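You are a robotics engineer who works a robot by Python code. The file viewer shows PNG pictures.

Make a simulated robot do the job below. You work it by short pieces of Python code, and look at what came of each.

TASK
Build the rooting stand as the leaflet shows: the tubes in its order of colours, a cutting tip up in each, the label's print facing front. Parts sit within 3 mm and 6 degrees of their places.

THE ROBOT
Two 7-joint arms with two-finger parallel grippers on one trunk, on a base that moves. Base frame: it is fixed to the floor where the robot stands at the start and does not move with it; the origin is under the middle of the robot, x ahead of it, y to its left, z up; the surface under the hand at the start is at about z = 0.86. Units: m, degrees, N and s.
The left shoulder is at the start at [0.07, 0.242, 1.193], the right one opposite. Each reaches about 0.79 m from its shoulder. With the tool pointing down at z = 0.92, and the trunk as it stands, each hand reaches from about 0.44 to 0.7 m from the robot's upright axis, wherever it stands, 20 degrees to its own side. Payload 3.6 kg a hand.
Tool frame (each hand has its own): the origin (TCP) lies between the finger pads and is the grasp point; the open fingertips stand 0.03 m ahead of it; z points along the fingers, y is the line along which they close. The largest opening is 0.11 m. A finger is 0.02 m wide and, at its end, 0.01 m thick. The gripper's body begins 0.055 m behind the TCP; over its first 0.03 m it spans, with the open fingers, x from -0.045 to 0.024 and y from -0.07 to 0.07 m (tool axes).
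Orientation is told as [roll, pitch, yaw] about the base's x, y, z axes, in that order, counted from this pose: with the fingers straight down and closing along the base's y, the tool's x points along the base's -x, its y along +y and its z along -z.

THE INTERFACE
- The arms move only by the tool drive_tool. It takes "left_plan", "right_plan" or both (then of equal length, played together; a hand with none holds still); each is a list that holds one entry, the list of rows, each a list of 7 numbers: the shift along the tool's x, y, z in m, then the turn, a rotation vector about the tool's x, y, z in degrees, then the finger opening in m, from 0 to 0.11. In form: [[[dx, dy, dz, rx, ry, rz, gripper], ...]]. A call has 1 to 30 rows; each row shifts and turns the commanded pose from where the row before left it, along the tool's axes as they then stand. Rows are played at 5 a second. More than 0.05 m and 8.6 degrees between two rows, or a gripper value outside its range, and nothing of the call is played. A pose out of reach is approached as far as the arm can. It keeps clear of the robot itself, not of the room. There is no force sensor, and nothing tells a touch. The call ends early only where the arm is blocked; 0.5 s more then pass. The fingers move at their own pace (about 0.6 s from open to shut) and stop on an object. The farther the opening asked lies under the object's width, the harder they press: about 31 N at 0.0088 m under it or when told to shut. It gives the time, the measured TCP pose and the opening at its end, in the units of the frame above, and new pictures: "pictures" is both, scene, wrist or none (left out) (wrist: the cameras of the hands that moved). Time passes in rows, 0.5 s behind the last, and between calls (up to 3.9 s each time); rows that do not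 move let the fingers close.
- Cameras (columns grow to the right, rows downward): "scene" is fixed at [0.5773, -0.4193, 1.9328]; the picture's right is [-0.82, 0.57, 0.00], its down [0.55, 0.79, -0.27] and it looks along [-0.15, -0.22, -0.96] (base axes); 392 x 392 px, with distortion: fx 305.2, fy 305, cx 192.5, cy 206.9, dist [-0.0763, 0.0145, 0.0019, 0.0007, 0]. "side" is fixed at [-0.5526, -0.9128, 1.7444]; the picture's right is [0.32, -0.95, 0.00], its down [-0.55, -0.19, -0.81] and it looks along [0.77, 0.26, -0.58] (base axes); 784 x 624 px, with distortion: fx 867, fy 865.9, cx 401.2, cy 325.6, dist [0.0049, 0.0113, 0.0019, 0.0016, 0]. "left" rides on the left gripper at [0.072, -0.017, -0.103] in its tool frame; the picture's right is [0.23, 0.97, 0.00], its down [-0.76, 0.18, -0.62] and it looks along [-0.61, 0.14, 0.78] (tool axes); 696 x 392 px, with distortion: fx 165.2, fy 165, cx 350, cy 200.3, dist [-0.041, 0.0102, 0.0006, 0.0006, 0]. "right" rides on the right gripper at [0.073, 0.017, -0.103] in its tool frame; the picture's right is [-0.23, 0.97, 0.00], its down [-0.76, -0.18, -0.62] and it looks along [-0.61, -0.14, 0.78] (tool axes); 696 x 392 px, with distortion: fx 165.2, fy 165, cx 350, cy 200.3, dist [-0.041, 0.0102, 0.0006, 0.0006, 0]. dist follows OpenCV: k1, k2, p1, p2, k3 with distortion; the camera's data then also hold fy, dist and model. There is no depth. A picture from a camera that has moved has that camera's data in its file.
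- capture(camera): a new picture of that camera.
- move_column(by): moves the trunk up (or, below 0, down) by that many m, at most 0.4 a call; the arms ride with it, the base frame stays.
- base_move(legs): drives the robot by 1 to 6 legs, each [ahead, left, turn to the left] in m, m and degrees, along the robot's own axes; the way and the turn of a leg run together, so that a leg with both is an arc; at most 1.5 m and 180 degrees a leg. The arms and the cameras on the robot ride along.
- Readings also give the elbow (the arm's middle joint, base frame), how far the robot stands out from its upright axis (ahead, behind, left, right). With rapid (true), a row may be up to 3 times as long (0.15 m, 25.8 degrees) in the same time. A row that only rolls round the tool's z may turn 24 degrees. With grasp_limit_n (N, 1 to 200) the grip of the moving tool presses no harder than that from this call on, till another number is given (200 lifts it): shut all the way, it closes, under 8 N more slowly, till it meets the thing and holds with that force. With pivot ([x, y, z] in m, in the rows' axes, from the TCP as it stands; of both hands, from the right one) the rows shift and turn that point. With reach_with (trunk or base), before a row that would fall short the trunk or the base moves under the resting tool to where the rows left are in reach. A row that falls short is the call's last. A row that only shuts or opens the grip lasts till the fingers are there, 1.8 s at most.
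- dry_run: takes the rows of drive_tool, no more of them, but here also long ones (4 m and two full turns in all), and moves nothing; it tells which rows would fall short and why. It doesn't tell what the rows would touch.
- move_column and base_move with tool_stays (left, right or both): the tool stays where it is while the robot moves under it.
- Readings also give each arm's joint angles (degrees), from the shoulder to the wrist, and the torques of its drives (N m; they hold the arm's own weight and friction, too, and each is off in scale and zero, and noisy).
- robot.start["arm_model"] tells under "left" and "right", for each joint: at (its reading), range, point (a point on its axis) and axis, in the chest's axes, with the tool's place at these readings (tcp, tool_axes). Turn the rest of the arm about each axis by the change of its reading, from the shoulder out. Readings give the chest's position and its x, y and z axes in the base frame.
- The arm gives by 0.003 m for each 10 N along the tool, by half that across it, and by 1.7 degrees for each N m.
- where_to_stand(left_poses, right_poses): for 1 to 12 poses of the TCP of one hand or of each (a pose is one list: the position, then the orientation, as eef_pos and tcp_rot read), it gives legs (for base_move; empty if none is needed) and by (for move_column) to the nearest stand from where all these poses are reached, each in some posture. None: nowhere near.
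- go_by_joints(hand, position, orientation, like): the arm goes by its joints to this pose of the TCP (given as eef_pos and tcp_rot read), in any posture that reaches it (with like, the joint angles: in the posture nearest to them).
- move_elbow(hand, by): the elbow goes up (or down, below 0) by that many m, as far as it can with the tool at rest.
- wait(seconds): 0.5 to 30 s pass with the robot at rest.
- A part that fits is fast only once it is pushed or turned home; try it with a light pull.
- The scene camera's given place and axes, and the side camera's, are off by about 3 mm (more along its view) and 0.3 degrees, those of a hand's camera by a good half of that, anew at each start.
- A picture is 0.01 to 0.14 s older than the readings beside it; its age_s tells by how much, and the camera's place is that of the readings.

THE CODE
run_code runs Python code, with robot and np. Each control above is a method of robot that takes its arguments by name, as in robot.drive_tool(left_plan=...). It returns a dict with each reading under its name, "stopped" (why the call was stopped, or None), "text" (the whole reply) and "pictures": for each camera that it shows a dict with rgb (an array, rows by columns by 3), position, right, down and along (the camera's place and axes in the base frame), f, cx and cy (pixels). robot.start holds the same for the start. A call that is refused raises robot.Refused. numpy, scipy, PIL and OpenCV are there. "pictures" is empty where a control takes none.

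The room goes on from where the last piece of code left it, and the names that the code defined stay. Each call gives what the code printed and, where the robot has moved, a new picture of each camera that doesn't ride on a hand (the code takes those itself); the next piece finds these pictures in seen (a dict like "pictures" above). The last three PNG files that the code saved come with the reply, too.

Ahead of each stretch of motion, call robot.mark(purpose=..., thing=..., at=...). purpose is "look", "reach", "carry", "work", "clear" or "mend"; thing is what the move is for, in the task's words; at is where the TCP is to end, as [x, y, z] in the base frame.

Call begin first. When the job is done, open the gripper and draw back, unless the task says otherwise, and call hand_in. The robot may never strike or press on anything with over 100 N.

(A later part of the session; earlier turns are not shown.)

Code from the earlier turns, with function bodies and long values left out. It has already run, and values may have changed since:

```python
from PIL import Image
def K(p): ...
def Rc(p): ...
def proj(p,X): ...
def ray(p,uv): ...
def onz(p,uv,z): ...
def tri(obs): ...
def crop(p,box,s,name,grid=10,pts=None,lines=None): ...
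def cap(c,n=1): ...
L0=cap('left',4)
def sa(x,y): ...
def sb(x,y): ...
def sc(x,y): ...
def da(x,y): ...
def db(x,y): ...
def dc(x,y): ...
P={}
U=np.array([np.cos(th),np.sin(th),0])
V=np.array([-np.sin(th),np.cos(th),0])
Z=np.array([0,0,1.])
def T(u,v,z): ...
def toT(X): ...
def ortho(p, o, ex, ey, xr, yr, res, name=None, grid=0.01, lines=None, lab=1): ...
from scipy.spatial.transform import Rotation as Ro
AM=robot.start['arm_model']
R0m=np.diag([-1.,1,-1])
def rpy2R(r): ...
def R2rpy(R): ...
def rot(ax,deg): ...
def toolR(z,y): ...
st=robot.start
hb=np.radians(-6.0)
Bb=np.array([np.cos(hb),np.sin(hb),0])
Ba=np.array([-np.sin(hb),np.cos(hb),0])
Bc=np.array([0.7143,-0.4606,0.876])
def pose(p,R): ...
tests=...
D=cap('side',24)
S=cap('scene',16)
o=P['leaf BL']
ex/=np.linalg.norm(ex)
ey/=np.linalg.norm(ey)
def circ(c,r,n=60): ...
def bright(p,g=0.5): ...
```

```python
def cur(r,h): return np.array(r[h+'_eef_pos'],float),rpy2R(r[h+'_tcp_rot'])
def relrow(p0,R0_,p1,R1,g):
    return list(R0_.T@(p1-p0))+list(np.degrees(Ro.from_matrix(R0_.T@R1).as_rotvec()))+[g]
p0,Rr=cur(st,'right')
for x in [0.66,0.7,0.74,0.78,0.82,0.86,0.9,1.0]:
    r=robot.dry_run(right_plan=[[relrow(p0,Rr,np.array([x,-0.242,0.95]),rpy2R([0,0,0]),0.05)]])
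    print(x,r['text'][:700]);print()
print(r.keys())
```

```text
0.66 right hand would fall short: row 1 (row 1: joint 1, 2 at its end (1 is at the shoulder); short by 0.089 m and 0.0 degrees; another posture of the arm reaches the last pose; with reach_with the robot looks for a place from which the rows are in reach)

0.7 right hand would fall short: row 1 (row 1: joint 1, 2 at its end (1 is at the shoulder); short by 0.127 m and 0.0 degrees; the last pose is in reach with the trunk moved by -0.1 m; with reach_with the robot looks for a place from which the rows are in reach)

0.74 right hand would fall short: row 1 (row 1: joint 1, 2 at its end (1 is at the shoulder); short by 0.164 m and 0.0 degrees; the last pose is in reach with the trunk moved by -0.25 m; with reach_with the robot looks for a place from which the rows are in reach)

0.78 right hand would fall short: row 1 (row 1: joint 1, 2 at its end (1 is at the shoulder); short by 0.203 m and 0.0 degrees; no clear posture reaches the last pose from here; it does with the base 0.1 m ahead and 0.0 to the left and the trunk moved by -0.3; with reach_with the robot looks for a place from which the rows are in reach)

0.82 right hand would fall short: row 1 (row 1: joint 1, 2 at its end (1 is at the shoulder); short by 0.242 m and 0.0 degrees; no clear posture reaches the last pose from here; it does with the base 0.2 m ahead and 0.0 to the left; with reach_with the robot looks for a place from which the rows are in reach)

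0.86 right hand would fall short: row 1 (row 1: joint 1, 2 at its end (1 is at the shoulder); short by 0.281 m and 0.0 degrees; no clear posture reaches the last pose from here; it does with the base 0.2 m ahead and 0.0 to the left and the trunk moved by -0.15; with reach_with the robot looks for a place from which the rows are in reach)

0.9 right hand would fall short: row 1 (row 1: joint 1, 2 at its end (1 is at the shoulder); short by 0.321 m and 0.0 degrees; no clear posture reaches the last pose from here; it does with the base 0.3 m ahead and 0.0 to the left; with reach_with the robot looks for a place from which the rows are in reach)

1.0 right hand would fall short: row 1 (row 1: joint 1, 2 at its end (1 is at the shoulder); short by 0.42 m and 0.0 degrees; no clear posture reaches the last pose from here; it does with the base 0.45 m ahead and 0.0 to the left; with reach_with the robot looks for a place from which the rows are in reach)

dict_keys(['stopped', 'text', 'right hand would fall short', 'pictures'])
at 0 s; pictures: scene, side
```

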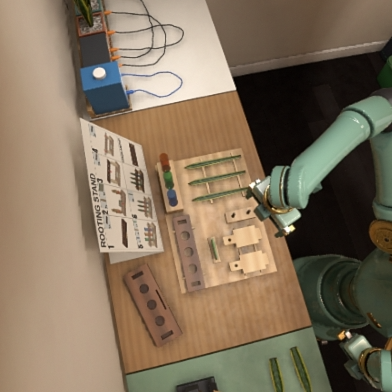

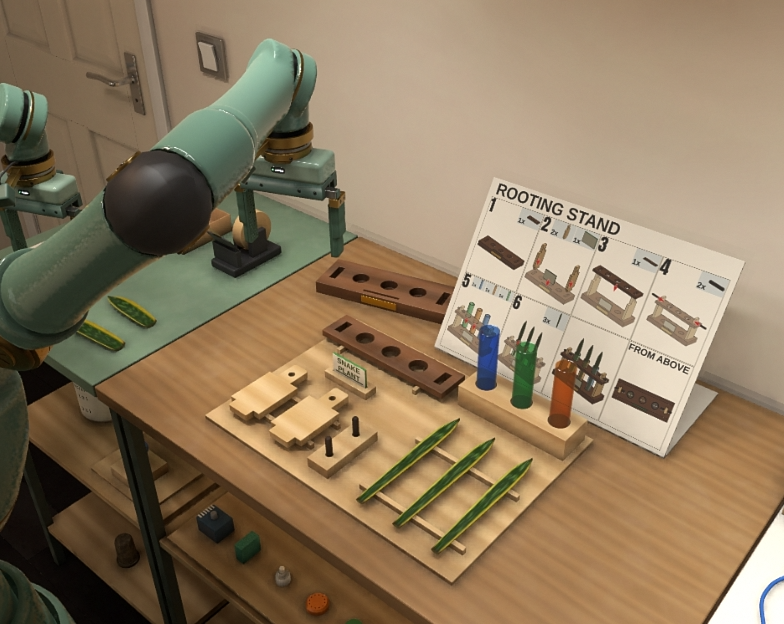

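```python
from scipy.optimize import least_squares
def rodr(a,t):
    c,s=np.cos(t),np.sin(t);x,y,z=a;C=1-c
    return np.array([[c+x*x*C,x*y*C-z*s,x*z*C+y*s],[y*x*C+z*s,c+y*y*C,y*z*C-x*s],[z*x*C-y*s,z*y*C+x*s,c+z*z*C]])
class Arm:
    def __init__(s,h):
        m=AM[h];s.q0=np.radians(m['at']);s.pt=np.array(m['point']);s.ax=np.array(m['axis']);s.ax/=np.linalg.norm(s.ax,axis=1,keepdims=True)
        s.tcp=np.array(m['tcp']);s.R=np.array(m['tool_axes']).T;u,_,vt=np.linalg.svd(s.R);s.R=u@vt;s.lim=np.radians(m['range'])
    def fk(s,q):
        R=np.eye(3);t=np.zeros(3);pts=np.zeros((7,3));axs=np.zeros((7,3))
        for i in range(7):
            pts[i]=R@s.pt[i]+t;axs[i]=R@s.ax[i]
            Ri=rodr(axs[i],q[i]-s.q0[i]);R=Ri@R;t=Ri@(t-pts[i])+pts[i]
        return R@s.tcp+t,R@s.R,pts,axs
    def jac(s,p,pts,axs): return np.r_[np.cross(axs,p-pts).T,0.25*axs.T]
    def ik(s,p,R,q,it=40,null=0.0,qref=None):
        q=q.copy();mid=s.lim.mean(1);hw=(s.lim[:,1]-s.lim[:,0])/2
        for k in range(it):
            pp,RR,pts,axs=s.fk(q)
            M=R@RR.T;ang=np.arccos(np.clip((np.trace(M)-1)/2,-1,1));w=np.array([M[2,1]-M[1,2],M[0,2]-M[2,0],M[1,0]-M[0,1]]);w=w/(np.linalg.norm(w)+1e-12)*ang
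            e=np.r_[p-pp,0.25*w];err=np.linalg.norm(e)
            if err<2e-4 and (null==0 or k>it-6):break
            J=s.jac(pp,pts,axs);Jp=J.T@np.linalg.inv(J@J.T+1e-4*np.eye(6));dq=Jp@e
            if null and k<it-6:
                x=(q-mid)/hw; dq+=(np.eye(7)-Jp@J)@(-null*x**5)
            n=np.abs(dq).max()
            if n>0.4:dq*=0.4/n
            q=np.clip(q+dq,s.lim[:,0],s.lim[:,1])
        return q,err
    def margin(s,q): return np.degrees(np.minimum(q-s.lim[:,0],s.lim[:,1]-q))
ARM={h:Arm(h) for h in ['left','right']}
def chest_of(r): return np.array(r['chest position']),np.array(r['chest axes']).T
cp,cR=chest_of(st)
for h in ARM:
    p,R,pts,_=ARM[h].fk(np.radians(st[h+'_joint angles']));print(cp+cR@p,R2rpy(cR@R),cp+cR@pts[3])
def chest_guess(u,v,relh,by):
    H=rot(Z,-22+relh); return T(u,v,0)+H@np.array([0.046-0.36*by,0,1.196+by]),H@rot([0,1,0],8-65*by)
def tiltR(head,elev,cam):
    # fingers point along 'head' (horizontal unit), 'elev' degrees below horizontal; cam='up' camera on the upper/forward side
    e=np.radians(elev);z=np.cos(e)*head-np.sin(e)*Z;x=np.sin(e)*head+np.cos(e)*Z
    if cam!='up':x=-x
    return np.stack([x,np.cross(z,x),z],1)
rng=np.random.default_rng(0)
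def sols(h,p,R,ch,n=14):
    A=ARM[h];pc=ch[1].T@(p-ch[0]);Rc_=ch[1].T@R;out=[]
    for i in range(n):
        q=A.lim[:,0]+(A.lim[:,1]-A.lim[:,0])*(0.15+0.7*rng.random(7))
        q,e=A.ik(pc,Rc_,q,it=45,null=0.3)
        if e<1e-3:
            el=ch[0]+ch[1]@A.fk(q)[2][3]
            out.append((A.margin(q).min(),np.degrees(q).round(),el))
    return sorted(out,key=lambda o:-o[0])
KP={
'pickU1':(T(0.48,-0.2225,0.90),tiltR(-U,60,'up')),
'pickU2':(T(0.48,-0.3126,0.90),tiltR(-U,60,'up')),
'putUR':(Bc-0.109*Ba+0.07*Z,tiltR(-Ba,30,'down')),
'putUL':(Bc+0.109*Ba+0.07*Z,tiltR(-Ba,30,'down')),
'pickLab':(T(0.592,-0.29,0.92),tiltR(-V,90,'down')),
'putLab':(Bc-0.034*Bb+0.05*Z,tiltR(-Ba,90,'down')),
'pickRail':(T(0.677,-0.303,0.9),tiltR(-V,90,'down')),
'putRail':(Bc+0.14*Z,tiltR(-Ba,90,'down')),
'putRail2':(Bc+0.14*Z,tiltR(-Ba,90,'up')),
'pickPegU':(T(0.47,-0.393,0.92),tiltR(U,45,'down')),
'pickPeg-V':(T(0.47,-0.393,0.92),tiltR(-V,45,'down')),
'pickPegV':(T(0.47,-0.393,0.92),tiltR(V,45,'down')),
'putPegR':(Bc-0.08*Ba+0.1*Z,tiltR(-Ba,45,'up')),
'putPegL':(Bc+0.17*Ba+0.1*Z,tiltR(-Ba,45,'up')),
'pickTube':(T(0.68,-0.61,1.0),tiltR(U,40,'up')),
'putTube':(Bc+0.06*Ba+0.22*Z,tiltR(Bb,40,'up')),
'pickCut':(T(0.55,-0.61,0.9),tiltR(-U,75,'up')),
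'putCut':(Bc+0.06*Ba+0.29*Z,tiltR(Bb,15,'down')),
}
import time
for h,stand in [('left',(0.045,-0.3,-45,-0.1)),('right',(0.045,-0.15,45,-0.1))]:
    t=time.time();ch=chest_guess(*stand);print(h,stand,'shoulder',toT(ch[0]+ch[1]@ARM[h].pt[1]))
    for k,(p,R) in KP.items():
        s=sols(h,p,R,ch)
        neg=[o for o in s if o[1][5]<0][:1];pos=[o for o in s if o[1][5]>0][:1]
        print('%-10s'%k,*['%3d %s el%s'%(o[0],o[1].astype(int),toT(o[2]).round(2)) for o in neg+pos],sep=' | ')
    print(time.time()-t)
```

```text
[ 0.3426 -0.0591  1.1113] [ 0.0092  0.0563 -0.0001] [0.3572 0.2295 1.3178]
[ 0.3255 -0.4681  1.2132] [-0.1758 -0.083  -0.098 ] [ 0.0366 -0.4847  1.3896]
left (0.045, -0.3, -45, -0.1) shoulder [ 0.2875 -0.2002  1.0913]
pickU1     |  10 [ 34 113 -40 134 150 -86  89] el[0.49 0.02 1.2 ] |  10 [ -41   74   56  134 -113  128 -146] el[0.47 0.05 1.04]
pickU2     |  14 [-16 106  17 129 149 -87 106] el[ 0.55 -0.04  1.16] |  14 [  59   82  -47  129 -102  112 -126] el[ 0.55 -0.02  1.06]
putUR      |  52 [  45   50   28   63  112 -108  -25] el[ 0.55 -0.11  0.94] |  60 [ 41  79 -20  63 -68  69  94] el[ 0.54 -0.02  1.04]
putUL      |  24 [  10   64   59   53  139 -126  -31] el[0.5  0.   0.97] |  48 [-18  70  58  53 -92 106  67] el[0.48 0.04 1.01]
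pickLab    |  16 [  -5   94   21  128  129 -108   29] el[ 0.53 -0.01  1.11] |  16 [  47   87  -27  128 -129  119  134] el[ 0.53 -0.01  1.08]
putLab     |  37 [  94   83  -73   73  127 -118    1] el[ 0.55 -0.03  1.09] |  44 [ -20  102   25   73 -108  101  109] el[ 0.55 -0.03  1.14]
pickRail   |  36 [  76   80  -58  107  126 -117   20] el[ 0.56 -0.04  1.07] |  36 [  93   81  -77  107 -128  112  125] el[ 0.56 -0.04  1.08]
putRail    |  44 [ 121   22   88   54  -66 -117  -67] el[ 0.58 -0.29  1.17] |  44 [125  22  93  54  32 112  38] el[ 0.57 -0.28  1.19]
putRail2   |  44 [ 121   22   88   54  -65 -118  113] el[ 0.58 -0.29  1.17] |  37 [ 132   23  105   54   22  103 -133] el[ 0.57 -0.27  1.21]
pickPegU  
pickPeg-V 
pickPegV   |  23 [ 127   31 -124  114 -105  129  -19] el[ 0.57 -0.29  1.18]
putPegR    |  39 [ 123   27  108   64  -38 -117  103] el[ 0.58 -0.26  1.17] |  61 [ 99  85 -80  64 -78  79 -80] el[ 0.54 -0.02  1.09]
putPegL    |  29 [  -7  117  -70   48 -102 -106   93] el[ 0.53 -0.03  1.2 ] |  40 [  66  106  -71   48  -55   99 -123] el[0.48 0.05 1.14]
pickTube   |  40 [ 112   27  -95   86   90 -124  -37] el[ 0.57 -0.32  1.13] |  20 [ 132   20 -126   86 -141   98   81] el[ 0.54 -0.34  1.21]
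putTube    |  39 [  84  103  -50  104   86 -101  -88] el[0.48 0.05 1.13] |  22 [  55  113  -34  104 -141   85   43] el[0.46 0.04 1.19]
pickCut    |  25 [ 102   28  -88   74  138 -110  127] el[ 0.58 -0.32  1.08] |  48 [ 109   27  -99   74 -101  102 -122] el[ 0.58 -0.32  1.11]
putCut     |  30 [ 69 112 -42 113  61 -86 101] el[0.45 0.06 1.17] |  30 [ 93   8  57 113 119  89 108] el[ 0.55 -0.37  1.05]
7.245324373245239
right (0.045, -0.15, 45, -0.1) shoulder [ 0.2871 -0.2493  1.0914]
pickU1     |  10 [ 34 112 -39 134 150 -87  91] el[ 0.49 -0.47  1.19] |  10 [  58  105  -56  134  -91   99 -139] el[ 0.49 -0.49  1.14]
pickU2     |  11 [ 54 124 -66 132 149 -91  74] el[ 0.42 -0.5   1.22] |  11 [108  -4  98 132  30 105  67] el[ 0.51 -0.03  1.1 ]
putUR      |  36 [  74   14   40   58  -53 -107   98] el[ 0.54 -0.12  0.96] |  25 [ 103    3   99   58    7   69 -118] el[ 0.54 -0.06  1.08]
putUL      |  20 [  88   -3   44   33  -59 -127  133] el[ 0.51 -0.04  1.02] |  16 [  93   -6   67   33   14  117 -129] el[ 0.5  -0.02  1.04]
pickLab    |  14 [ 105   -8   86  130  -56 -113   50] el[ 0.5  -0.02  1.1 ] |  14 [ -51   66   77  130 -139  130  -76] el[ 0.43 -0.52  1.04]
putLab     |  25 [ 112    2   97   71  -67 -104   79] el[ 0.53 -0.06  1.13] |  42 [ 116   70 -101   71 -122  110  -96] el[ 0.58 -0.36  1.11]
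pickRail   |  25 [118   2 100 110 -73 -90  52] el[ 0.53 -0.06  1.16] |  27 [ 30 119 -42 110 -88  70 -65] el[ 0.48 -0.46  1.23]
putRail    |  33 [ 120   10   93   51  -66 -117   97] el[ 0.55 -0.1   1.17] |  36 [ 129   58 -111   51 -122  122 -112] el[ 0.59 -0.3   1.16]
putRail2   |  29 [ 116   59  -84   51  134 -134  -20] el[ 0.59 -0.3   1.13] |  36 [ 129   58 -110   51 -123  122   68] el[ 0.59 -0.3   1.16]
pickPegU  
pickPeg-V 
pickPegV   |   2 [ -54   19   88  124  161 -119  -35] el[ 0.19 -0.53  0.99] |  20 [140  45  88 124  19 119 -67] el[ 0.57 -0.3   1.21]
putPegR    |  36 [  79   17   32   59  -25 -127  -75] el[ 0.56 -0.13  0.99] |  28 [ 92   6  63  59  46 100  27] el[ 0.54 -0.07  1.04]
putPegL    |  16 [ 100   -1   43   19  -36 -138  -32] el[ 0.52 -0.04  1.09] |  16 [104  -3  77  19  12 129  51] el[ 0.52 -0.04  1.1 ]
pickTube   |  36 [ 134   51   78   98  -22 -112  107] el[ 0.58 -0.33  1.18] |  20 [ -46   37  102   98 -130   85  -33] el[ 0.29 -0.54  0.98]
putTube    |  42 [  84   71  -41  102   84 -107 -100] el[ 0.58 -0.37  1.07] |  22 [   1  125   10  102 -119   57   52] el[ 0.52 -0.38  1.26]
pickCut    |  56 [ 111   53   91   87  -79 -100  -62] el[ 0.59 -0.32  1.11] |  56 [112  53  91  87  39 100  57] el[ 0.59 -0.32  1.11]
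putCut     |  32 [  71   13   26  111   28 -111   23] el[ 0.53 -0.12  0.95] |   9 [  10  124    4  111 -154   55 -100] el[ 0.5  -0.4   1.27]
6.247681140899658
at 0 s; pictures: none, as the robot has not moved
```

```python
KP['pickPeg-U']=(T(0.47,-0.393,0.92),tiltR(-U,45,'down'))
KP['pickPeg-V2']=(T(0.44,-0.393,0.92),tiltR(-V,45,'down'))
KP['pickCut1']=(T(0.55,-0.485,0.9),tiltR(-U,75,'up'))
for h,stand in [('left',(0.035,-0.23,-60,0)),('left',(0.04,-0.18,-72,0)),('left',(0.035,-0.26,-52,0))]:
    t=time.time();ch=chest_guess(*stand);print(h,stand,'shoulder',toT(ch[0]+ch[1]@ARM[h].pt[1]))
    for k,(p,R) in KP.items():
        s=sols(h,p,R,ch,24)
        s=[o for o in s if o[1][2]<60]
        neg=[o for o in s if o[1][5]<0][:1];pos=[o for o in s if o[1][5]>0][:1]
        print('%-10s'%k,*['%3d %s el%s'%(o[0],o[1].astype(int),toT(o[2]).round(2)) for o in neg+pos],sep=' | ')
```

```text
63   37  125  133 -113  114] el[0.48 0.05 1.1 ] |  19 [  15  108  -50  125  -77   62 -133] el[ 0.54 -0.02  1.27]
pickU2     |  25 [  8  83 -21 119 131 -91 112] el[ 0.56 -0.04  1.14] |  25 [   9   83  -22  119 -103   91 -122] el[ 0.56 -0.04  1.15]
putUR      |  49 [  34   44   56   51   91 -106  -42] el[ 0.53 -0.14  1.01] |  49 [ 59  86 -85  51 -10  55  64] el[ 0.56 -0.05  1.16]
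putUL      |  13 [ 156  124 -113   47  141 -102  -55] el[0.48 0.03 1.06] |  45 [ 24  97 -99  47  24  93  23] el[ 0.54 -0.    1.2 ]
pickLab    |  23 [ -23   77   22  121  109 -106   29] el[ 0.54 -0.01  1.13] |  23 [ -25   78   24  121 -136  104  143] el[ 0.54 -0.01  1.14]
putLab     |  46 [-15  85  16  68 118 -97  -8] el[ 0.56 -0.02  1.16] |  55 [  49   91  -59   68 -108   89  116] el[ 0.56 -0.03  1.19]
pickRail   |  45 [  10   77   -9   99  108 -104   13] el[ 0.56 -0.04  1.12] |  35 [  47   86  -55   99 -122   89  136] el[ 0.57 -0.05  1.17]
putRail    |  42 [  48   85  -30   56  121 -119   -6] el[ 0.57 -0.05  1.18] |  45 [ -13  101    3   56 -100   97  103] el[ 0.57 -0.06  1.24]
putRail2   |  12 [-13 104  -2  56 142 -94 160] el[ 0.57 -0.06  1.25] |  47 [ -18   97   17   56 -112  103  -79] el[ 0.57 -0.05  1.22]
pickPegU   |   6 [  95   45 -121  137  105 -146 -144] el[ 0.57 -0.27  1.16]
pickPeg-V  |   2 [-26  53  15 141  68 -63  20] el[0.46 0.03 1.03] |   2 [ -17   30   19  141 -154   88  139] el[ 0.38 -0.01  0.94]
pickPegV   |  10 [ 100   41 -120   99  154 -129 -108] el[ 0.56 -0.29  1.19] |  23 [ 103   40 -123   99 -115  125  -19] el[ 0.56 -0.3   1.2 ]
putPegR    |  28 [ -37  118  -34   59 -114  -64   85] el[ 0.58 -0.12  1.27] |  56 [ -8  75  25  58 -89  74 -81] el[ 0.54 -0.02  1.12]
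putPegL    |  41 [ -9 106 -89  51 -90 -98  79] el[ 0.55 -0.03  1.25] |  36 [  59  110 -109   51  -13   82 -136] el[0.51 0.04 1.24]
pickTube   |  52 [  91   35  -92   73   74 -111  -43] el[ 0.55 -0.32  1.16] |  22 [ 55  -1   1  73 103 108  14] el[ 0.4  -0.38  1.  ]
putTube    |  36 [  15   45   54  107   48 -127 -113] el[ 0.5  -0.08  0.99] |  21 [  37  125  -57  107 -140   60   80] el[0.48 0.03 1.34]
pickCut    |  47 [  73   29  -57   55  115 -117  119] el[ 0.52 -0.33  1.09] |  43 [  90   32  -99   55 -101   94 -128] el[ 0.54 -0.34  1.15]
putCut     |  27 [ 76 119 -74 117  47 -87 119] el[0.47 0.08 1.25]
pickPeg-U  |  15 [  38   66  -40  102  148 -110  -59] el[ 0.56 -0.11  1.08] |  41 [ 49  69 -55 102 -94 102  52] el[ 0.57 -0.11  1.1 ]
pickPeg-V2
pickCut1   |  41 [  72   57  -73   90  123 -102  122] el[ 0.58 -0.2   1.12] |  53 [  83   58  -88   90 -111   94 -118] el[ 0.58 -0.2   1.14]
left (0.04, -0.18, -72, 0) shoulder [ 0.2903 -0.1674  1.1935]
pickU1     |  16 [ 59 113 -93 128 132 -66  87] el[ 0.55 -0.    1.25] |  16 [  31  114  -73  128  -71   53 -133] el[ 0.56 -0.04  1.29]
pickU2     |  22 [ -36   68   29  122  130 -102  120] el[ 0.55 -0.03  1.1 ] |  22 [ -38   70   30  122 -112  100 -123] el[ 0.56 -0.03  1.11]
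putUR      |  45 [ -11  101  -55   58 -105  -65 -108] el[ 0.59 -0.1   1.22] |  51 [-14  56  53  57 -96  75  90] el[ 0.54 -0.04  1.05]
putUL      |  47 [ -19   96  -98   53  -50 -116  -99] el[ 0.59 -0.07  1.2 ] |  47 [-17  96 -99  53  52 116   3] el[ 0.59 -0.07  1.2 ]
pickLab    |  20 [ -37   62   43  123  111 -119   35] el[ 0.54 -0.01  1.09] |   0 [-26 147 -39 123  -1  12 107] el[ 0.52 -0.26  1.39]
putLab     |  37 [ 76 105 -93  73 126 -82 -13] el[ 0.57 -0.03  1.21] |  31 [ -7 115 -54  73 -40  54 108] el[ 0.58 -0.12  1.3 ]
pickRail   |  41 [ 22 103 -47 102 115 -66   3] el[ 0.59 -0.08  1.25]
putRail    |  37 [  92  103  -84   62  127 -111   -7] el[ 0.57 -0.03  1.2 ] |  36 [ 29 110 -55  62 -81  86 107] el[ 0.57 -0.06  1.28]
putRail2   |  12 [ 37 108 -57  62 144 -90 160] el[ 0.57 -0.05  1.27] |  41 [  52  106  -62   62 -101   96  -74] el[ 0.57 -0.04  1.25]
pickPegU   |   5 [  99   53 -126  138  106 -143 -140] el[ 0.58 -0.29  1.18]
pickPeg-V  |   0 [-29  33  28 143  72 -77  16] el[0.42 0.02 0.97] |   0 [ -23   23   30  143 -156   89  139] el[ 0.38 -0.01  0.94]
pickPegV   |  10 [  99   53 -118  101  154 -130 -105] el[ 0.58 -0.29  1.18] |  26 [ 101   53 -121  101 -117  127  -17] el[ 0.58 -0.3   1.19]
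putPegR    |  23 [ 121  111 -115   64  140  -65  137] el[ 0.55 -0.    1.15] |  40 [ 68 106 -94  64 -30  52 -94] el[ 0.57 -0.02  1.22]
putPegL    |  35 [ -18  101 -111   57  -53 -117   81] el[ 0.59 -0.08  1.23] |  18 [  87  128 -115   57  -37   79 -124] el[0.49 0.08 1.21]
pickTube   |  48 [  89   47  -89   75   75 -115  -40] el[ 0.56 -0.32  1.16] |  25 [ 54   3  14  75  98 106  11] el[ 0.39 -0.39  1.  ]
putTube    |  19 [106 128 -88 111  71 -98 -80] el[0.49 0.07 1.17] |  12 [  47  135  -73  111 -140   58   84] el[0.48 0.02 1.35]
pickCut    |  45 [  71   42  -59   59  118 -112  121] el[ 0.54 -0.33  1.09] |  47 [  88   45  -94   59 -103   93 -125] el[ 0.55 -0.33  1.15]
putCut     |  16 [108 131 -89 120  45 -97 105] el[0.48 0.08 1.16]
pickPeg-U  |  16 [  10   72  -13  105  147 -104  -61] el[ 0.58 -0.11  1.09] |  38 [ 17  77 -25 105 -90  96  55] el[ 0.59 -0.11  1.12]
pickPeg-V2
pickCut1   |  41 [  60   67  -61   93  122 -101  124] el[ 0.59 -0.2   1.12] |  51 [  72   69  -77   93 -113   94 -116] el[ 0.6  -0.2   1.14]
left (0.035, -0.26, -52, 0) shoulder [ 0.2659 -0.1625  1.1935]
pickU1     |  21 [ -34   75   24  123  133 -106  108] el[0.49 0.05 1.12] |  21 [ -38   76   26  123 -112  103 -138] el[0.49 0.05 1.13]
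pickU2     |  27 [ 41  77 -51 116 132 -98 114] el[ 0.54 -0.03  1.12] |  27 [  42   77  -52  116 -107   98 -126] el[ 0.54 -0.03  1.13]
putUR      |  42 [  44   42   44   45   90 -104  -46] el[ 0.53 -0.14  1.03] |  42 [ 61  76 -75  45 -29  60  71] el[ 0.55 -0.05  1.14]
putUL      |  38 [  13   92  -67   42 -125  -87  -94] el[0.52 0.02 1.18] |  40 [ 39  92 -89  42   1  87  36] el[0.52 0.02 1.18]
pickLab    |  26 [  18   78  -19  118  110 -107   27] el[ 0.53 -0.01  1.13] |  25 [  64   85  -70  118 -128   94  147] el[ 0.54 -0.01  1.17]
putLab     |  52 [  37   73  -20   63  109 -112   -5] el[ 0.54 -0.04  1.12] |  43 [  68   80  -69   63 -120   97  111] el[ 0.55 -0.03  1.16]
pickRail   |  48 [  35   69  -29   96  108 -111   13] el[ 0.54 -0.05  1.09] |  35 [  61   77  -64   96 -128   96  131] el[ 0.55 -0.05  1.14]
putRail    |  44 [  83   75  -64   50  120 -119   -9] el[ 0.56 -0.06  1.18] |  40 [ 106   76  -99   50 -123  110   96] el[ 0.56 -0.06  1.2 ]
putRail2   |  15 [-43 111  25  50 147 -93 156] el[ 0.56 -0.08  1.25] |  41 [ 106   76 -100   50 -123  110  -84] el[ 0.56 -0.06  1.2 ]
pickPegU   |   7 [   1  -10  -15  136   -9 -124   82] el[ 0.21 -0.19  0.89]
pickPeg-V  |   4 [-12  76  -9 139  57 -44  31] el[0.5  0.02 1.11] |   4 [ -11   35   11  139 -152   86  140] el[ 0.38 -0.01  0.95]
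pickPegV   |  10 [ 101   33 -120   97  153 -129 -111] el[ 0.55 -0.29  1.19] |  22 [ 104   32 -125   97 -113  124  -21] el[ 0.55 -0.29  1.21]
putPegR    |  23 [ 33  59  16  53 109 -96 148] el[ 0.54 -0.07  1.07] |  51 [ 79  82 -85  53 -57  64 -88] el[ 0.55 -0.03  1.17]
putPegL    |  41 [ -17  106  -64   47 -108  -92   84] el[ 0.53 -0.    1.24] |  43 [  74  102 -103   47  -36   84 -126] el[0.49 0.06 1.2 ]
pickTube   |  49 [  87   26  -85   69   68 -112  -48] el[ 0.53 -0.32  1.14] |  21 [ 57  -1 -11  69 109 110  17] el[ 0.41 -0.37  1.01]
putTube    |  39 [ 66 107 -62 105  72 -82 -77] el[0.48 0.06 1.24] |  39 [ 51  24  53 105 118 115 -48] el[ 0.51 -0.23  1.  ]
pickCut    |  44 [  79   21  -70   50  119 -111  114] el[ 0.51 -0.33  1.1 ] |  40 [  91   22 -100   50 -100   95 -132] el[ 0.52 -0.34  1.15]
putCut     |  30 [ 61 111 -60 114  47 -85 120] el[0.46 0.07 1.26] |   5 [ -20   65   52  114  159   98 -152] el[0.47 0.05 1.09]
pickPeg-U  |  14 [  54   61  -57  100  150 -110  -60] el[ 0.55 -0.11  1.08] |  44 [  55   61  -59  100 -101  109   49] el[ 0.56 -0.11  1.09]
pickPeg-V2 |   0 [ -9  75 -15 144  50 -49  39] el[0.5  0.02 1.1 ] |   0 [ -13   32    8  144 -158   89  141] el[ 0.36 -0.01  0.94]
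pickCut1   |  39 [ 81  49 -84  87 125 -99 118] el[ 0.57 -0.2   1.13] |  51 [  87   49  -94   87 -109   93 -120] el[ 0.57 -0.2   1.15]
at 0 s; pictures: none, as the robot has not moved
```

```python
def fam(h,p,R,ch,q7s=(-120,0,120),sgn=-1):
    A=ARM[h];pc=ch[1].T@(p-ch[0]);Rc_=ch[1].T@R;out=[]
    for q7 in q7s:
      for s3 in ([30,80,-30],[80,50,-80],[20,60,40]):
        q=np.radians(s3+[85]+([110,-100] if sgn<0 else [-90,100])+[q7])
        q,e=A.ik(pc,Rc_,q,it=50,null=0.3)
        if e<1e-3 and q[5]*sgn>0 and (q[4]>-0.5 if sgn<0 else q[4]<1):
            el=ch[0]+ch[1]@A.fk(q)[2][3]
            out.append((A.margin(q).min(),np.degrees(q).round(),el))
    return sorted(out,key=lambda o:-o[0])
KP2={k:KP[k] for k in ['pickU1','pickU2','putUR','putUL','pickLab','putLab','pickRail','putRail','putPegR','putPegL','pickPeg-U','pickPegV','pickTube','putTube','pickCut','putCut']}
KP2['putUR40']=(Bc-0.109*Ba+0.08*Z,tiltR(-Ba,40,'down'))
KP2['putUL40']=(Bc+0.109*Ba+0.08*Z,tiltR(-Ba,40,'down'))
KP2['putUL+a']=(Bc+0.109*Ba+0.08*Z,tiltR(Ba,35,'down'))
KP2['putPegL+a']=(Bc+0.07*Ba+0.1*Z,tiltR(Ba,50,'up'))
KP2['putPegR60']=(Bc-0.07*Ba+0.1*Z,tiltR(-Ba,60,'up'))
KP2['putPegL60']=(Bc+0.16*Ba+0.1*Z,tiltR(-Ba,60,'up'))
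KP2['pickPeg-U-V']=(T(0.44,-0.393,0.92),tiltR((-U-V)/2**.5,40,'down'))
for h,stand in [('left',(0.035,-0.23,-60,0)),('left',(0.035,-0.18,-60,0))]:
    ch=chest_guess(*stand);print(h,stand,'shoulder',toT(ch[0]+ch[1]@ARM[h].pt[1]))
    for k,(p,R) in KP2.items():
        print('%-10s'%k,*['%3d %s el%s'%(o[0],o[1].astype(int),toT(o[2]).round(2)) for o in fam(h,p,R,ch)[:1]+fam(h,p,R,ch,sgn=1)[:1]],sep=' | ')
```

```text
left (0.035, -0.23, -60, 0) shoulder [ 0.2772 -0.1656  1.1935]
pickU1     |  19 [ -44   63   37  125  133 -113  114] el[0.48 0.05 1.1 ] |  19 [  19  107  -53  125  -79   63 -133] el[ 0.54 -0.02  1.26]
pickU2     |  25 [ 12  84 -25 119 131 -90 111] el[ 0.56 -0.04  1.15] |  25 [  15   85  -29  119 -101   89 -122] el[ 0.56 -0.04  1.15]
putUR      |  49 [  29   47   50   51   98 -101  -43] el[ 0.53 -0.12  1.02] |  49 [ 50  86 -74  51 -12  55  65] el[ 0.56 -0.04  1.16]
putUL      |  40 [  -5   53   79   47  123 -120  -45] el[ 0.49 -0.01  1.03] |  45 [ 15  97 -93  47  26  94  22] el[ 0.55 -0.01  1.2 ]
pickLab    |  23 [ -23   77   22  121  109 -106   29] el[ 0.54 -0.01  1.13] |  23 [ -26   78   24  121 -136  104  143] el[ 0.54 -0.01  1.14]
putLab     |  51 [  -4   78   15   68  112 -107   -5] el[ 0.55 -0.03  1.13] |  55 [  52   91  -62   68 -109   89  116] el[ 0.56 -0.03  1.19]
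pickRail   |  45 [ 14  80 -16  99 109 -99  12] el[ 0.56 -0.04  1.14] |  37 [  28   84  -34   99 -125   92  135] el[ 0.56 -0.05  1.16]
putRail    |  43 [  44   84  -25   56  121 -120   -5] el[ 0.57 -0.05  1.18] |  42 [-13 105  -4  56 -91  93 103] el[ 0.57 -0.06  1.26]
putPegR    |  26 [  2  69  29  59 121 -84 146] el[ 0.54 -0.03  1.09] |  55 [-10  76  25  58 -86  73 -81] el[ 0.55 -0.02  1.13]
putPegL    |  32 [ -29   58   82   51  130 -118  139] el[0.48 0.05 1.08] |  35 [  75  112 -111   51  -28   81 -129] el[0.49 0.06 1.22]
pickPeg-U  |  15 [  42   67  -46  102  149 -107  -61] el[ 0.57 -0.11  1.09] |  41 [ 47  69 -53 102 -95 103  52] el[ 0.57 -0.11  1.1 ]
pickPegV   |  10 [ 100   41 -120   99  154 -129 -108] el[ 0.56 -0.29  1.19] |  23 [ 103   40 -124   99 -115  125  -19] el[ 0.56 -0.3   1.2 ]
pickTube   |  49 [  87   35  -85   73   70 -115  -44] el[ 0.54 -0.32  1.14] |  17 [ 111   28 -129   73 -146   91   86] el[ 0.53 -0.35  1.24]
putTube    |  36 [ -19   59   62  107   64 -116  -93] el[0.49 0.02 1.06] |  21 [  38  125  -57  107 -140   60   80] el[0.48 0.03 1.34]
pickCut    |  45 [  76   30  -66   55  119 -112  117] el[ 0.53 -0.33  1.1 ] |  43 [  90   32  -99   55 -101   94 -128] el[ 0.54 -0.34  1.15]
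putCut     |  27 [ 83 118 -77 117  47 -89 116] el[0.47 0.08 1.23]
putUR40    |  52 [  28   51   41   54   97 -101  -34] el[ 0.54 -0.11  1.03] |  52 [ 56  88 -72  54 -37  55  85] el[ 0.56 -0.04  1.17]
putUL40    |  43 [ -11   54   75   54  121 -117  -39] el[0.49 0.01 1.04] |  43 [ 26 104 -93  54  13  79  35] el[0.54 0.   1.24]
putUL+a    |  18 [  96   70 -129   38 -144  128  -94] el[ 0.59 -0.13  1.17]
putPegL+a  |  26 [  84   76  -88   44  118 -137    3] el[ 0.58 -0.1   1.17] |  20 [ 105   75 -123   44 -144  127   88] el[ 0.59 -0.11  1.19]
putPegR60  |  22 [ 62  90 -66  58 141 -72 144] el[ 0.56 -0.03  1.19] |  55 [  4  91 -10  58 -76  70 -76] el[ 0.56 -0.03  1.19]
putPegL60  |  26 [ 118  117 -103   59  138  -96  136] el[0.48 0.07 1.15] |  34 [  51  112  -94   59  -31   71 -116] el[0.5  0.04 1.26]
pickPeg-U-V |  19 [-11  50  12 125 119 -87 -31] el[ 0.47 -0.01  1.  ] |  19 [-14  63   7 125 -99  69 102] el[ 0.51 -0.    1.05]
left (0.035, -0.18, -60, 0) shoulder [ 0.2772 -0.1156  1.1935]
pickU1     |  21 [ -32   75   22  122  131 -101  113] el[0.53 0.06 1.12] |  21 [ -34   77   23  122 -109   98 -129] el[0.53 0.06 1.13]
pickU2     |  30 [ 43  76 -52 113 132 -95 117] el[ 0.57 -0.03  1.12] |  30 [  47   76  -57  113 -104   93 -119] el[ 0.57 -0.03  1.13]
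putUR      |  50 [ 34  44  45  53  93 -96 -41] el[ 0.53 -0.1   1.01] |  50 [ 52  82 -70  53 -21  49  74] el[ 0.57 -0.01  1.15]
putUL      |  42 [  -3   48   72   59  121 -113  -40] el[0.48 0.03 1.01] |  45 [ 27 101 -90  59  22  78  29] el[0.54 0.05 1.22]
pickLab    |  28 [  29   81  -31  116  110 -103   32] el[ 0.57 -0.    1.14] |  22 [  33   81  -36  116 -133  101  149] el[ 0.57 -0.    1.15]
putLab     |  52 [  24   77  -12   67  111 -108    0] el[ 0.56 -0.01  1.13] |  49 [  72   85  -77   67 -115   93  119] el[ 0.57 -0.01  1.18]
pickRail   |  50 [  39   73  -37   94  108 -105   17] el[ 0.57 -0.04  1.11] |  35 [  58   77  -62   94 -128   96  136] el[ 0.58 -0.04  1.14]
putRail    |  42 [  68   80  -47   55  119 -121    0] el[ 0.58 -0.03  1.17] |  36 [ 101   82  -91   55 -127  112  102] el[ 0.58 -0.03  1.2 ]
putPegR    |  25 [ 11  74  10  60 125 -73 146] el[0.55 0.01 1.11] |  57 [ 70  88 -79  60 -55  55 -80] el[0.56 0.01 1.18]
putPegL    |  28 [ -30   55   76   63  129 -109  143] el[0.47 0.1  1.07] |  34 [  64  113 -102   63  -21   69 -123] el[0.49 0.1  1.24]
pickPeg-U  |  15 [  52   59  -52   94  148 -109  -58] el[ 0.57 -0.11  1.08] |  49 [ 59  61 -62  94 -96 104  53] el[ 0.57 -0.11  1.09]
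pickPegV   |   6 [  99   33 -118   87  158 -132 -111] el[ 0.54 -0.28  1.19] |  22 [ 103   31 -124   87 -112  126  -25] el[ 0.54 -0.29  1.2 ]
pickTube   |  45 [  86   23  -80   54   62 -108  -54] el[ 0.51 -0.32  1.14] |  20 [ 106   19 -127   54 -141   88   80] el[ 0.5  -0.34  1.22]
putTube    |  36 [ 66 110 -64 107  75 -89 -68] el[0.51 0.09 1.25] |  23 [  26  123  -45  107 -140   66   83] el[0.5  0.05 1.35]
pickCut    |  19 [  81   11  -51   22  102 -113  103] el[ 0.46 -0.36  1.12] |  20 [  89   14  -98   22 -101  101 -145] el[ 0.47 -0.36  1.14]
putCut     |  27 [ 72 111 -68 116  51 -97 123] el[0.5  0.1  1.24]
putUR40    |  52 [ 33  49  34  55  93 -97 -32] el[ 0.54 -0.08  1.03] |  52 [ 59  83 -69  55 -47  52  94] el[ 0.57 -0.01  1.16]
putUL40    |  45 [  -8   51   69   64  119 -111  -34] el[0.48 0.05 1.02] |  40 [ 37 106 -89  64   5  65  46] el[0.53 0.06 1.25]
putUL+a    |   3 [  72   65  -74   33  112 -151 -169] el[ 0.58 -0.1   1.13] |  15 [  95   63 -131   33 -140  131  -95] el[ 0.59 -0.12  1.16]
putPegL+a  |  24 [  88   69  -92   40  122 -140    8] el[ 0.59 -0.09  1.17] |  21 [ 104   67 -125   40 -139  128   90] el[ 0.59 -0.1   1.19]
putPegR60  |  20 [ 62  85 -60  58 133 -73 152] el[ 0.57 -0.01  1.17] |  55 [ 77  85 -77  58 -84  71 -69] el[ 0.57 -0.01  1.18]
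putPegL60  |  24 [ 108  116 -103   68  139  -85  138] el[0.48 0.12 1.17] |  33 [  60  113  -90   68  -45   65 -101] el[0.5  0.1  1.25]
pickPeg-U-V |  24 [  4  48   0 120 115 -88 -27] el[ 0.49 -0.01  0.98] |  24 [   7   63  -14  120 -100   67  108] el[ 0.53 -0.    1.05]
at 0 s; pictures: none, as the robot has not moved
```

```python
D0=D;S0=S;R0=cap('right',8);L0=cap('left',8)
ortho(D,[0,0,0.8838],-V,U,(0.17,0.43),(0.39,0.57),0.0002,'a.png',grid=0.01)
ortho(D,Bc,-Ba,Bb,(-0.15,0.15),(-0.08,0.06),0.00022,'b.png',grid=0.01)
ortho(D,[0,0,0.8838],-V,U,(0.15,0.45),(0.56,0.73),0.00022,'c.png',grid=0.01)
```

```text
at 0 s; pictures: a.png, b.png, c.png
```

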